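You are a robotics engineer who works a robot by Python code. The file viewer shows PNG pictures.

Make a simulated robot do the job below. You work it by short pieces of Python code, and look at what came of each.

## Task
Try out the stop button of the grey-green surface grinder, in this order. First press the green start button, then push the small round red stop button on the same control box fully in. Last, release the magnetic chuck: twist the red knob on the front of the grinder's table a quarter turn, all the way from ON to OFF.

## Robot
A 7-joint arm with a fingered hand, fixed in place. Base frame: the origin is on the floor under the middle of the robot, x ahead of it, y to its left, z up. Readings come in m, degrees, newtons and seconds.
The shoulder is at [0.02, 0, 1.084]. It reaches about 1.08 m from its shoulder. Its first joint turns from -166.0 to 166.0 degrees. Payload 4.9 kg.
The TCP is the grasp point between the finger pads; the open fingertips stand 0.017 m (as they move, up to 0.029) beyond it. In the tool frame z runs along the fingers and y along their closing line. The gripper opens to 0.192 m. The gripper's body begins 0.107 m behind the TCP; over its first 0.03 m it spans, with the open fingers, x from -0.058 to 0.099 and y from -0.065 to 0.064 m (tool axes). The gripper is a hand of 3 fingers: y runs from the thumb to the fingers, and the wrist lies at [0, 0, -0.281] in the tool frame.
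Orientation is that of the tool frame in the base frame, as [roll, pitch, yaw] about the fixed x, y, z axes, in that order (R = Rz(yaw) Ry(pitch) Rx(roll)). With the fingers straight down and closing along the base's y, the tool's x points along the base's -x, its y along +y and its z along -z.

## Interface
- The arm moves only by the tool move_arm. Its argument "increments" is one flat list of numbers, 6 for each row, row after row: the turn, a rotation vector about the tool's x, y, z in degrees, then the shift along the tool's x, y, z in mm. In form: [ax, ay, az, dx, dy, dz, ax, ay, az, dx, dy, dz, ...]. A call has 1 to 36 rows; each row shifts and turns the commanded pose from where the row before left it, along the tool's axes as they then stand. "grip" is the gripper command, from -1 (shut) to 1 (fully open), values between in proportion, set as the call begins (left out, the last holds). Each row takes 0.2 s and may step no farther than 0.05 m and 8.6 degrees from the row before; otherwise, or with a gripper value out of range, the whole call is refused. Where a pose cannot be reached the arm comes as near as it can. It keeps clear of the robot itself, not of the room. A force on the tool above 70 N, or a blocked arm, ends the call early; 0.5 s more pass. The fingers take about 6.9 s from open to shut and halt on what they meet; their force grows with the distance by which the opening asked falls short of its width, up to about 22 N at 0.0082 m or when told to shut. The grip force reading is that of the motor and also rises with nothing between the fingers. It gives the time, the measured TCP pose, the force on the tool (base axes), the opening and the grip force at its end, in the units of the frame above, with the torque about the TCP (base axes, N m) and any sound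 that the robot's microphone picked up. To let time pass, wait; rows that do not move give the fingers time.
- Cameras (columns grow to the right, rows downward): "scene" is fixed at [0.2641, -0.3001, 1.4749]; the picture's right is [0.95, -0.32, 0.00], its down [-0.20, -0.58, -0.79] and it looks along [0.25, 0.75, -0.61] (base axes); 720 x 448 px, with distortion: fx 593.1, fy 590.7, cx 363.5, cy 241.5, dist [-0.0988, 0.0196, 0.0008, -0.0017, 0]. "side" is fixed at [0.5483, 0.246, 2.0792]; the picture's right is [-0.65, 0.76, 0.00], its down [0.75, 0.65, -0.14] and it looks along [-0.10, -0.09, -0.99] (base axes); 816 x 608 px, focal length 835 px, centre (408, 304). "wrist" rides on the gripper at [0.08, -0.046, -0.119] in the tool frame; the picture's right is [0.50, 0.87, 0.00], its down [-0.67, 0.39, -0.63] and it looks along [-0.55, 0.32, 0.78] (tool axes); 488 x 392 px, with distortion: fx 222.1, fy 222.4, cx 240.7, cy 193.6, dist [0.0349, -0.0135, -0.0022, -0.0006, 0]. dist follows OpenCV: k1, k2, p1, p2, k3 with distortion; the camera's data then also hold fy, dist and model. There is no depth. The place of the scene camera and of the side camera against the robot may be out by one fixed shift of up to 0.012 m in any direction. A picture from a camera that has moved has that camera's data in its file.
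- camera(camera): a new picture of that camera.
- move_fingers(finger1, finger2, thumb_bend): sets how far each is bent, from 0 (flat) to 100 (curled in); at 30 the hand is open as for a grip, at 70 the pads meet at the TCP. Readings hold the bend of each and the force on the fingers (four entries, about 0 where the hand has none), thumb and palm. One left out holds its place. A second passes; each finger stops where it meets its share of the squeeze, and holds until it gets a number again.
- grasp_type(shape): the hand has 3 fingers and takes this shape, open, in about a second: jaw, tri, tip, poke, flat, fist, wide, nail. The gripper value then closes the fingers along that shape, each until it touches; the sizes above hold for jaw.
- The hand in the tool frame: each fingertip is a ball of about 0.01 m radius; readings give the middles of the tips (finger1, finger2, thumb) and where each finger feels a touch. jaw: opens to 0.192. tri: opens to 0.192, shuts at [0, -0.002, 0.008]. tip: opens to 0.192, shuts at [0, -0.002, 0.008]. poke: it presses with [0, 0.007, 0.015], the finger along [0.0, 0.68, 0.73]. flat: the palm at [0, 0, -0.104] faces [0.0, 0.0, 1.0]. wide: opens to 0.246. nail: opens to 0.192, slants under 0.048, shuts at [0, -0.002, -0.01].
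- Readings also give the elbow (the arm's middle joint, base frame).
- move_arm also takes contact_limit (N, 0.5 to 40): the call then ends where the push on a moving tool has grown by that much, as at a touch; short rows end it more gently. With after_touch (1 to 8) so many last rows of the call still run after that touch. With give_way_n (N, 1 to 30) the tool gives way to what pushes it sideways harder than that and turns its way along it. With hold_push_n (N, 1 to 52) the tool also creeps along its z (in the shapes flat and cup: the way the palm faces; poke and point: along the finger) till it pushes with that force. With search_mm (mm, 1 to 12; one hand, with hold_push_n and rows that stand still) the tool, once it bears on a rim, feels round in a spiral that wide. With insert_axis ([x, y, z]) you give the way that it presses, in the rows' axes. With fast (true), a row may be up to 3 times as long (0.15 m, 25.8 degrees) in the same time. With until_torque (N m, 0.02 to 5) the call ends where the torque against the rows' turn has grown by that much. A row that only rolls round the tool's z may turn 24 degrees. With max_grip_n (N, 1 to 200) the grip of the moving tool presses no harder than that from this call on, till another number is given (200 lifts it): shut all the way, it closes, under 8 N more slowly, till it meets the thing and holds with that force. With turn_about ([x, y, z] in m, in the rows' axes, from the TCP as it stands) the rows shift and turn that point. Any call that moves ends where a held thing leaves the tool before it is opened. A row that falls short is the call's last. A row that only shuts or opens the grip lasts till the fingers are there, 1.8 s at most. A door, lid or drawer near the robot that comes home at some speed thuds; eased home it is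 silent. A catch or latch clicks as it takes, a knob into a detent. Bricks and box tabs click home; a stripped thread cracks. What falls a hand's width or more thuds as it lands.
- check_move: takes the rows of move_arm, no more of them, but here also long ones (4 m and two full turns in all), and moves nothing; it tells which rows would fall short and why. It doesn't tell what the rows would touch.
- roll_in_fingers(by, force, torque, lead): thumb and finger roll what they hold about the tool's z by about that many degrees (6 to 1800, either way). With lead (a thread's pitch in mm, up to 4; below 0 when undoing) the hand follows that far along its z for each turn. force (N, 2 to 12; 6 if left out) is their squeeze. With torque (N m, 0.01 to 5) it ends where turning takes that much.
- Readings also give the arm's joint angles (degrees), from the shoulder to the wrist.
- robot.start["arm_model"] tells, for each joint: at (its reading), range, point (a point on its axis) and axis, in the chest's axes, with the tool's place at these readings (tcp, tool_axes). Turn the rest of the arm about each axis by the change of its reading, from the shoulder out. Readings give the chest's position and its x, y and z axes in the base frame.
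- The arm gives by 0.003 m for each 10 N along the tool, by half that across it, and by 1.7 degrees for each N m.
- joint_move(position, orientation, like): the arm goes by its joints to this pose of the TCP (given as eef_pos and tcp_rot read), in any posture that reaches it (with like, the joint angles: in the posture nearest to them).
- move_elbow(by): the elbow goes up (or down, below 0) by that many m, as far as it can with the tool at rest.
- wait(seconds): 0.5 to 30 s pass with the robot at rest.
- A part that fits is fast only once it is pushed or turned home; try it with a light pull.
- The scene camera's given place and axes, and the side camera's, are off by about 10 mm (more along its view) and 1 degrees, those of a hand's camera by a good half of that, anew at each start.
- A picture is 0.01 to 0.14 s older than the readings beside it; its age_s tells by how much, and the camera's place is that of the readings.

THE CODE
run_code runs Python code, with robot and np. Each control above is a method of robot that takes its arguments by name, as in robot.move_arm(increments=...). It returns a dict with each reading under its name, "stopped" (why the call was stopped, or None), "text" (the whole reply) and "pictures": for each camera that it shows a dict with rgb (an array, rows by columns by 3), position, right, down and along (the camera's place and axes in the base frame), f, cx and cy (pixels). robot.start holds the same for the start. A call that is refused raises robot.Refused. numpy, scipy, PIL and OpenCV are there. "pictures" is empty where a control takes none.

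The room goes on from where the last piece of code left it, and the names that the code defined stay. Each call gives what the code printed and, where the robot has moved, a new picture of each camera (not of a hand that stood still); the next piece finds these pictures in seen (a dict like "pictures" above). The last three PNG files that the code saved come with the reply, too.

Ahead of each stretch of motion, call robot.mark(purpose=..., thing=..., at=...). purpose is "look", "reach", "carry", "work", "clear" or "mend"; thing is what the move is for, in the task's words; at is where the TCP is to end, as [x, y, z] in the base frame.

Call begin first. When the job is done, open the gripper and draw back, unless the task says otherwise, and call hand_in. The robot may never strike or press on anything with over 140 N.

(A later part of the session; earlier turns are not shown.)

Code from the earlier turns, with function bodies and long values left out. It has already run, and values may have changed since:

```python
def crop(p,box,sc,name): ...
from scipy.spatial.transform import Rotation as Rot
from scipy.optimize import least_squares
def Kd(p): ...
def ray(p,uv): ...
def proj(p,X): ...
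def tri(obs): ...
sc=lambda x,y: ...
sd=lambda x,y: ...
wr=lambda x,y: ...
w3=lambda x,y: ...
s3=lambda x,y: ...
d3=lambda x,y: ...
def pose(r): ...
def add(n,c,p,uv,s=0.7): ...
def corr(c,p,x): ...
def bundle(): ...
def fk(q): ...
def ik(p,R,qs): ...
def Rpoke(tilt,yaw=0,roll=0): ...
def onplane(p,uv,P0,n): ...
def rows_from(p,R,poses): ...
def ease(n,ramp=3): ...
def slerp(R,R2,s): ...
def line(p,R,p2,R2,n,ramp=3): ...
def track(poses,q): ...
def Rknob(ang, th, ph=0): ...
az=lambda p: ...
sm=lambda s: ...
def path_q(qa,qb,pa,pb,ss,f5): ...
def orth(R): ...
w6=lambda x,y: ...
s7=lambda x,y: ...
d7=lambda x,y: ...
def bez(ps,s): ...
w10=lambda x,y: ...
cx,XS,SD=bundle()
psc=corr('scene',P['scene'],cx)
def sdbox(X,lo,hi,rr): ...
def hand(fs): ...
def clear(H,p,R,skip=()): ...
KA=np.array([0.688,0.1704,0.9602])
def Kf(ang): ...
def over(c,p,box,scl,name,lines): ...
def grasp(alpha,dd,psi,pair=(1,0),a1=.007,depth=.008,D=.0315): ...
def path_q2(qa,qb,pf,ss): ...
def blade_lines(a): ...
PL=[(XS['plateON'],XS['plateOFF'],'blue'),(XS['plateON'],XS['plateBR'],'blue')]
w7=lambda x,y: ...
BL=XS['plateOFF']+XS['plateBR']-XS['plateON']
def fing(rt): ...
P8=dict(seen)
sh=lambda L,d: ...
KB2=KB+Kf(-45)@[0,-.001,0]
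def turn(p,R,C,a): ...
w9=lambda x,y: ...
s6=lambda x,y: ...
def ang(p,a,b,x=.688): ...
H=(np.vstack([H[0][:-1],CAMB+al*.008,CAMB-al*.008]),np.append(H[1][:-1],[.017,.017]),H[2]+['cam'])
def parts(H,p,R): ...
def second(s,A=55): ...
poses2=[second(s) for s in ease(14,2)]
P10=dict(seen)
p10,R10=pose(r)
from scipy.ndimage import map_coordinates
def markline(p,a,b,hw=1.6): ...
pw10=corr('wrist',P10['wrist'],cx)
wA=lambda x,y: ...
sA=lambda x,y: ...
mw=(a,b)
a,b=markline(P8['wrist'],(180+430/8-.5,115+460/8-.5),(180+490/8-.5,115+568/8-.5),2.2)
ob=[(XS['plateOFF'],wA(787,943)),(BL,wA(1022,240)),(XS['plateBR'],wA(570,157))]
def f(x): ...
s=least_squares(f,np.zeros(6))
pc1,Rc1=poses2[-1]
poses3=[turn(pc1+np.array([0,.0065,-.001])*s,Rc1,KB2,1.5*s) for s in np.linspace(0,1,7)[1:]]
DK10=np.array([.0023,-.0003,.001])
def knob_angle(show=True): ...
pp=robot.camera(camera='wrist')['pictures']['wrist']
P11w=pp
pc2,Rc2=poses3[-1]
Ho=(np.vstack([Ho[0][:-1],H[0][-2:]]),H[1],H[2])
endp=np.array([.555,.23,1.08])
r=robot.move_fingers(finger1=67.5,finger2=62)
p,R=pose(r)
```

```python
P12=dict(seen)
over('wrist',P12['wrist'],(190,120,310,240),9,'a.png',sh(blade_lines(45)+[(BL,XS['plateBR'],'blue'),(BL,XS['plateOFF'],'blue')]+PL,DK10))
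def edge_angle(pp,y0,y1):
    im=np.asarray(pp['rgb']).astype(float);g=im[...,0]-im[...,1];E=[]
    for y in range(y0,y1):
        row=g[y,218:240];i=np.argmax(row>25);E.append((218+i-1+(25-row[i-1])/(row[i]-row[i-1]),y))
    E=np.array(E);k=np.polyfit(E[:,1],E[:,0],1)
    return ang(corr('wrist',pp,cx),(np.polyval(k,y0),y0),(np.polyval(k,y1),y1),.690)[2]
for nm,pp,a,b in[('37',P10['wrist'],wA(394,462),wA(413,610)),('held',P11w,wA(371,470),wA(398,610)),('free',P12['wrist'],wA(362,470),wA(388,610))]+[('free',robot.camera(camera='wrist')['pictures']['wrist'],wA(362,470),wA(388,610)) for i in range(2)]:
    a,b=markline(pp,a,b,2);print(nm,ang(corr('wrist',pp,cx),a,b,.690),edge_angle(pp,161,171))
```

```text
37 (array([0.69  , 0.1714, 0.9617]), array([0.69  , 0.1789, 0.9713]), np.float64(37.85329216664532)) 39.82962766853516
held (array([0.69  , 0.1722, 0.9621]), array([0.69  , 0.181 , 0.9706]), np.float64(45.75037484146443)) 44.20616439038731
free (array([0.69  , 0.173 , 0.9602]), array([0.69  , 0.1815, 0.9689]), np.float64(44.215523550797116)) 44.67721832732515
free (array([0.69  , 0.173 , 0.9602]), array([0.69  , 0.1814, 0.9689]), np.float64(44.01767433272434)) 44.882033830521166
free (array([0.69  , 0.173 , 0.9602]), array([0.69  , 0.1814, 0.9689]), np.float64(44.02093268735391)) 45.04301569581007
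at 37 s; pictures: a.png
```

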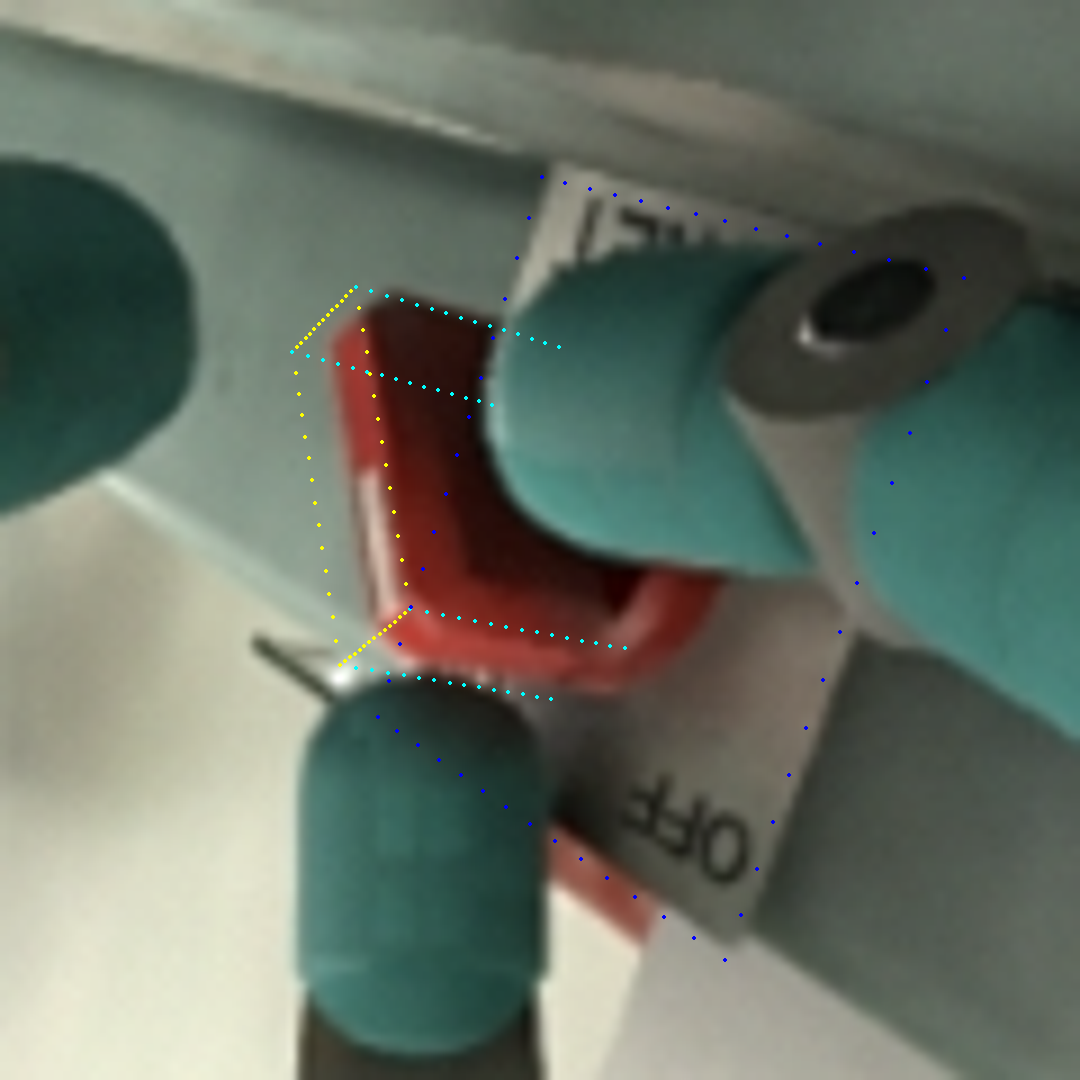

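```python
posesR=[(bez([pc2,pc2+[-.04,.02,.022],endp+[.04,-.005,-.05],endp],s),Rc2) for s in ease(12,3)]
for p,R in posesR:
    X=(p-DK10+Ho[0]@R.T-KA)@Kf(45)
    print(p.round(3),clear(Ho,p-DK10,R),round(float((sdbox(X,[-.0145,-.005,0],[.0145,.005,.021],.002)-Ho[1]).min()),4))
print('open',clear(hand([fing(.106)]*3),endp,Rc2))
inc=rows_from(pc2,Rc2,posesR)
c=robot.check_move(increments=inc);print(c['text'])
assert c['text'].startswith('every row')
robot.mark(purpose="clear",thing="red knob of the magnetic chuck",at=[float(v) for v in endp])
r=robot.move_arm(increments=inc);print(r['text'])
if r['stopped'] is None:
    r=robot.grasp_type(shape='jaw');print(r['text'])
print(knob_angle())
```

```text
[0.684 0.188 0.967] (0.0069, 'saddle', 'f0l0') 0.0034
[0.677 0.191 0.971] (0.0109, 'saddle', 'f0l0') 0.0047
[0.666 0.196 0.978] (0.0176, 'saddle', 'f0l0') 0.0112
[0.652 0.203 0.988] (0.0298, 'saddle', 'f0l1') 0.0263
[0.636 0.208 1.   ] (0.0457, 'saddle', 'f0l1') 0.0443
[0.621 0.214 1.012] (0.0617, 'box', 'f0l0') 0.0636
[0.606 0.219 1.026] (0.0753, 'box', 'f0l0') 0.0836
[0.591 0.223 1.04 ] (0.0899, 'box', 'f0l0') 0.1037
[0.576 0.226 1.056] (0.1054, 'box', 'f0l0') 0.124
[0.565 0.228 1.068] (0.1175, 'box', 'f0l0') 0.1392
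[0.558 0.23  1.076] (0.126, 'box', 'f0l0') 0.1493
[0.555 0.23  1.08 ] (0.1304, 'box', 'f0l1') 0.1543
open (0.0747, 'box', 'f0l2')
every row is in reach
fingertips at the last pose, as now bent (base frame): [[0.566, 0.233, 1.066], [0.573, 0.215, 1.102], [0.531, 0.214, 1.072]]
time: 40.0
eef_pos: [0.5553, 0.2285, 1.0807]
tcp_rot: [159.0, 61.6, 91.1]
wrist_force: [-0.5, 0.0, -0.7]
wrist_torque: [0.02, 0.05, -0.01]
grip_width: 0.025
grasp_force: 0.0
shape: fingers
bend: [67.0, 62.0, 62.0]
finger forces: [0.1, 0.1, 0.0, 0.0, 0.1, 0.0]
fingertips: [[0.0138, 0.0083, 0.0082], [-0.0247, 0.0147, 0.0083], [-0.0009, -0.0289, 0.0073]]
joint angles: [-50.5, 11.2, 47.9, 59.1, -54.5, 97.7, 47.7]
elbow: [0.155, 0.1611, 1.323]
joints allow a turn about the tool's z of: [130.0, -220.0]
chest position: [0.0012, 0.0, 1.0838]
chest axes: [[1.0, -0.0004, -0.0001], [0.0004, 1.0, -0.0001], [0.0001, 0.0001, 1.0]]
time: 40.9
eef_pos: [0.5555, 0.2285, 1.0807]
tcp_rot: [158.9, 61.6, 91.0]
wrist_force: [-0.3, 0.5, -0.3]
wrist_torque: [-0.01, 0.02, 0.01]
grip_width: 0.1807
grasp_force: 0.0
shape: jaw
bend: [31.0, 31.0, 32.0]
finger forces: [0.0, 0.1, 0.0, 0.0, 0.0, 0.0]
fingertips: [[0.0887, 0.0515, 0.0083], [-0.0902, 0.0522, 0.0084], [0.0001, -0.1026, 0.0094]]
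joint angles: [-50.5, 11.3, 47.9, 59.0, -54.5, 97.7, 47.7]
elbow: [0.1528, 0.1627, 1.3213]
chest position: [0.0012, 0.0, 1.0838]
chest axes: [[1.0, -0.0004, -0.0001], [0.0004, 1.0, -0.0001], [0.0001, 0.0001, 1.0]]
[41.2, 41.2, 40.9]
at 41 s; pictures: scene, wrist, side, b.png
```

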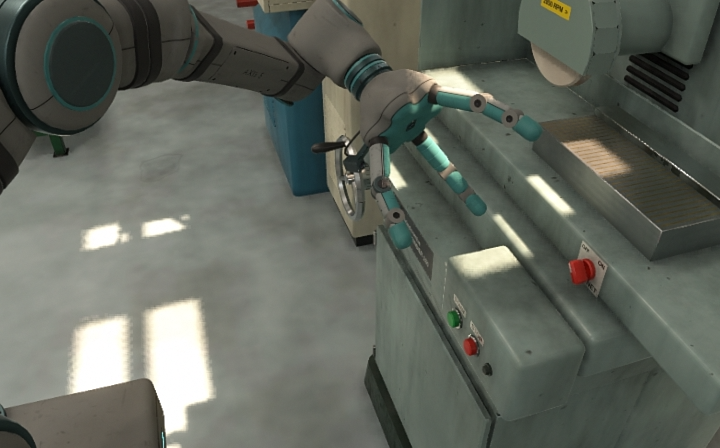

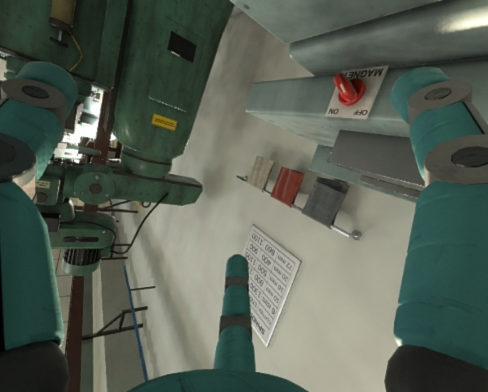

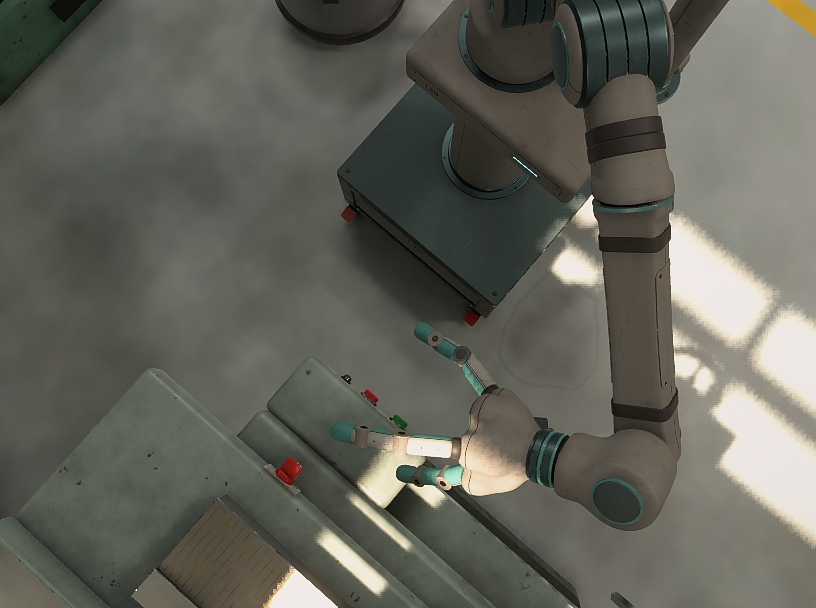

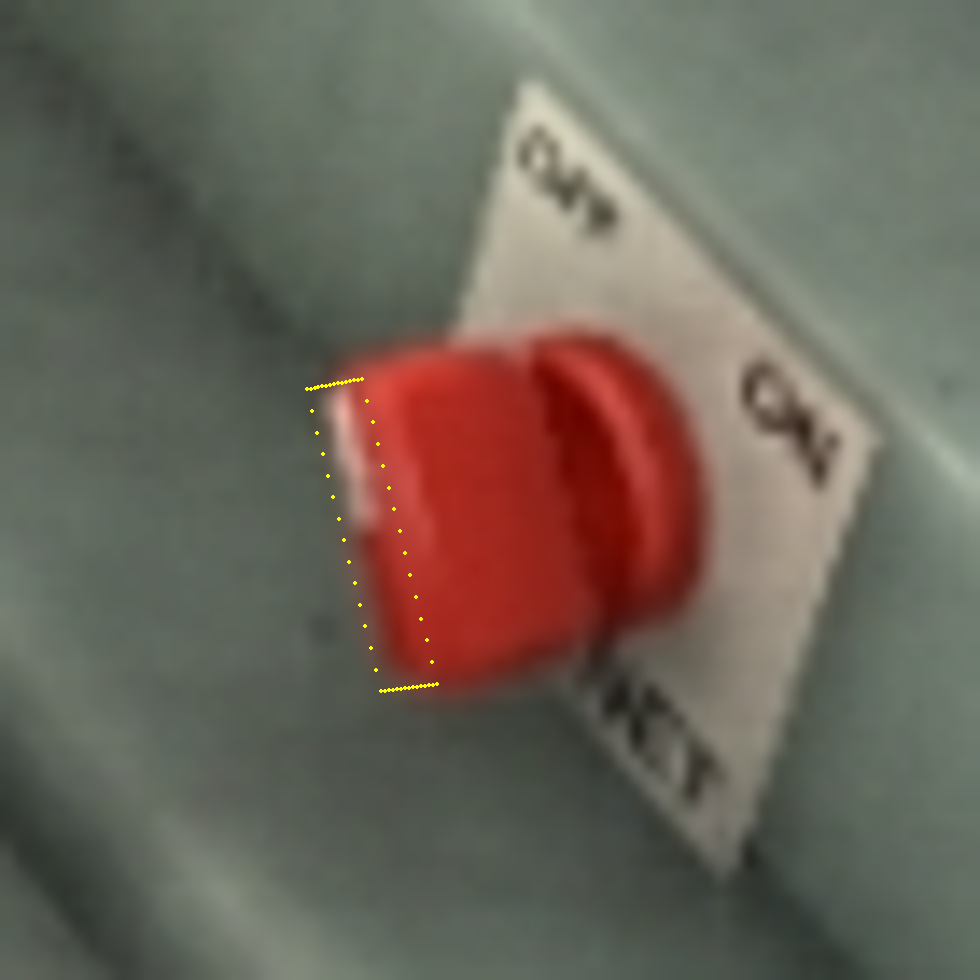

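```python
P13=dict(seen)
def lowedge(pp):
    im=np.asarray(pp['rgb']).astype(float);g=(im[...,0]-im[...,1])/(im[...,0]+im[...,1]+1);E=[]
    for y in range(278,284):
        row=g[y,566:580];i=np.argmax(row>.22);E.append(566+i-1+(.22-row[i-1])/(row[i]-row[i-1]))
    F=[]
    for x in range(576,582):
        col=g[290:275:-1,x];i=np.argmax(col>.22);F.append(290-(i-1+(.22-col[i-1])/(col[i]-col[i-1])))
    return round(np.mean(E),2),round(np.mean(F),2)
for n,pp in[('37.5',P10['scene']),('released',P12['scene']),('now',P13['scene'])]: print(n,lowedge(pp))
ims=[robot.camera(camera='wrist')['pictures']['wrist'] for i in range(4)]
pp=dict(ims[0]);pp['rgb']=np.mean([np.asarray(i['rgb'],float) for i in ims],0)
pw=corr('wrist',pp,cx)
over('wrist',pp,(315,55,400,130),12,'a.png',sh(blade_lines(45)[::2]+PL,DK10))
u=proj(pw,[KA+DK10+Kf(45)@[t,0,0] for t in(.001,.0135)]);a,b=markline(pp,u[0],u[1],2);print(ang(pw,a,b,.690))
crop(P13['scene'],(430,230,630,400),5,'b.png')
```

```text
37.5 (np.float64(570.69), np.float64(284.32))
released (np.float64(571.07), np.float64(284.2))
now (np.float64(571.56), np.float64(283.92))
(array([0.69  , 0.1723, 0.9615]), array([0.69  , 0.1811, 0.9703]), np.float64(44.82099542229163))
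at 41 s; pictures: a.png, b.png
```

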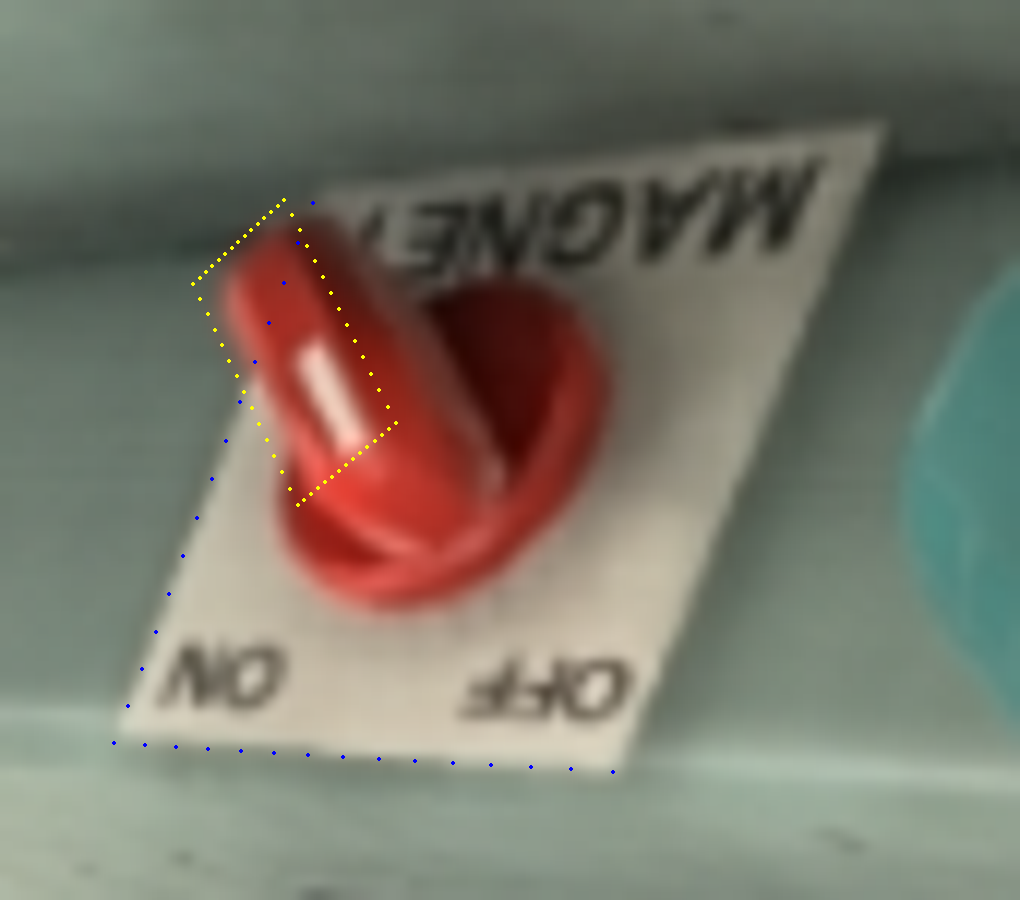

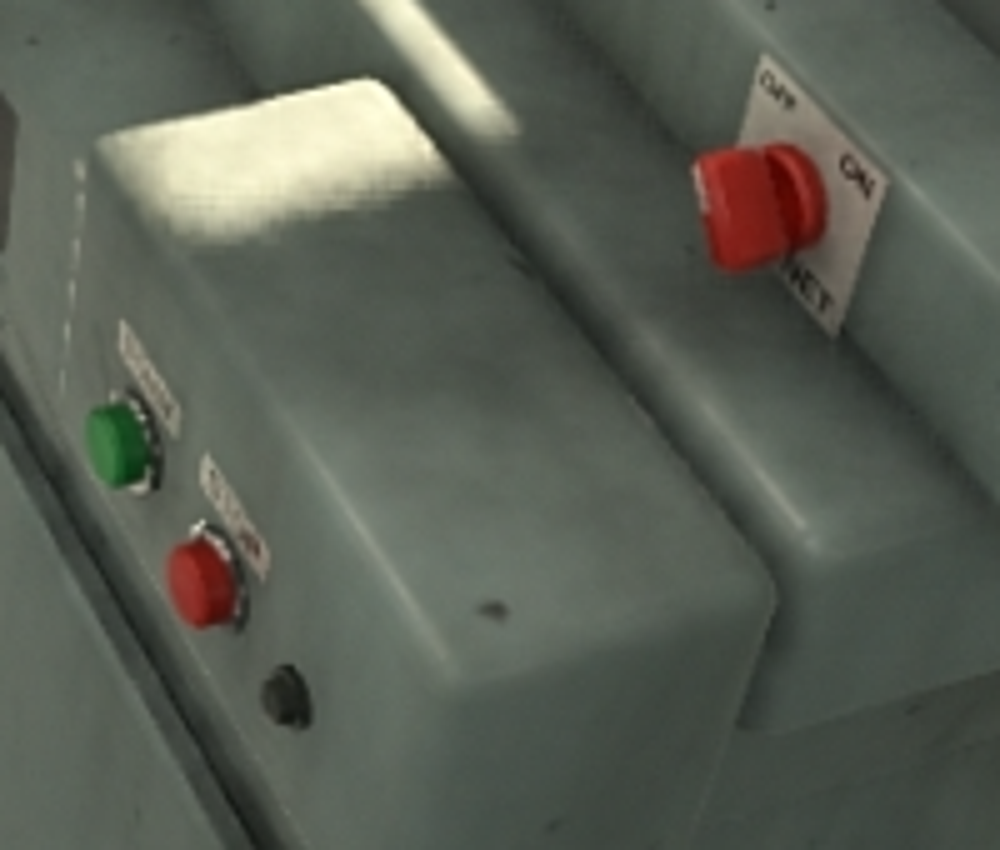

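Request:
hand_in()

```text
Handed in.
```

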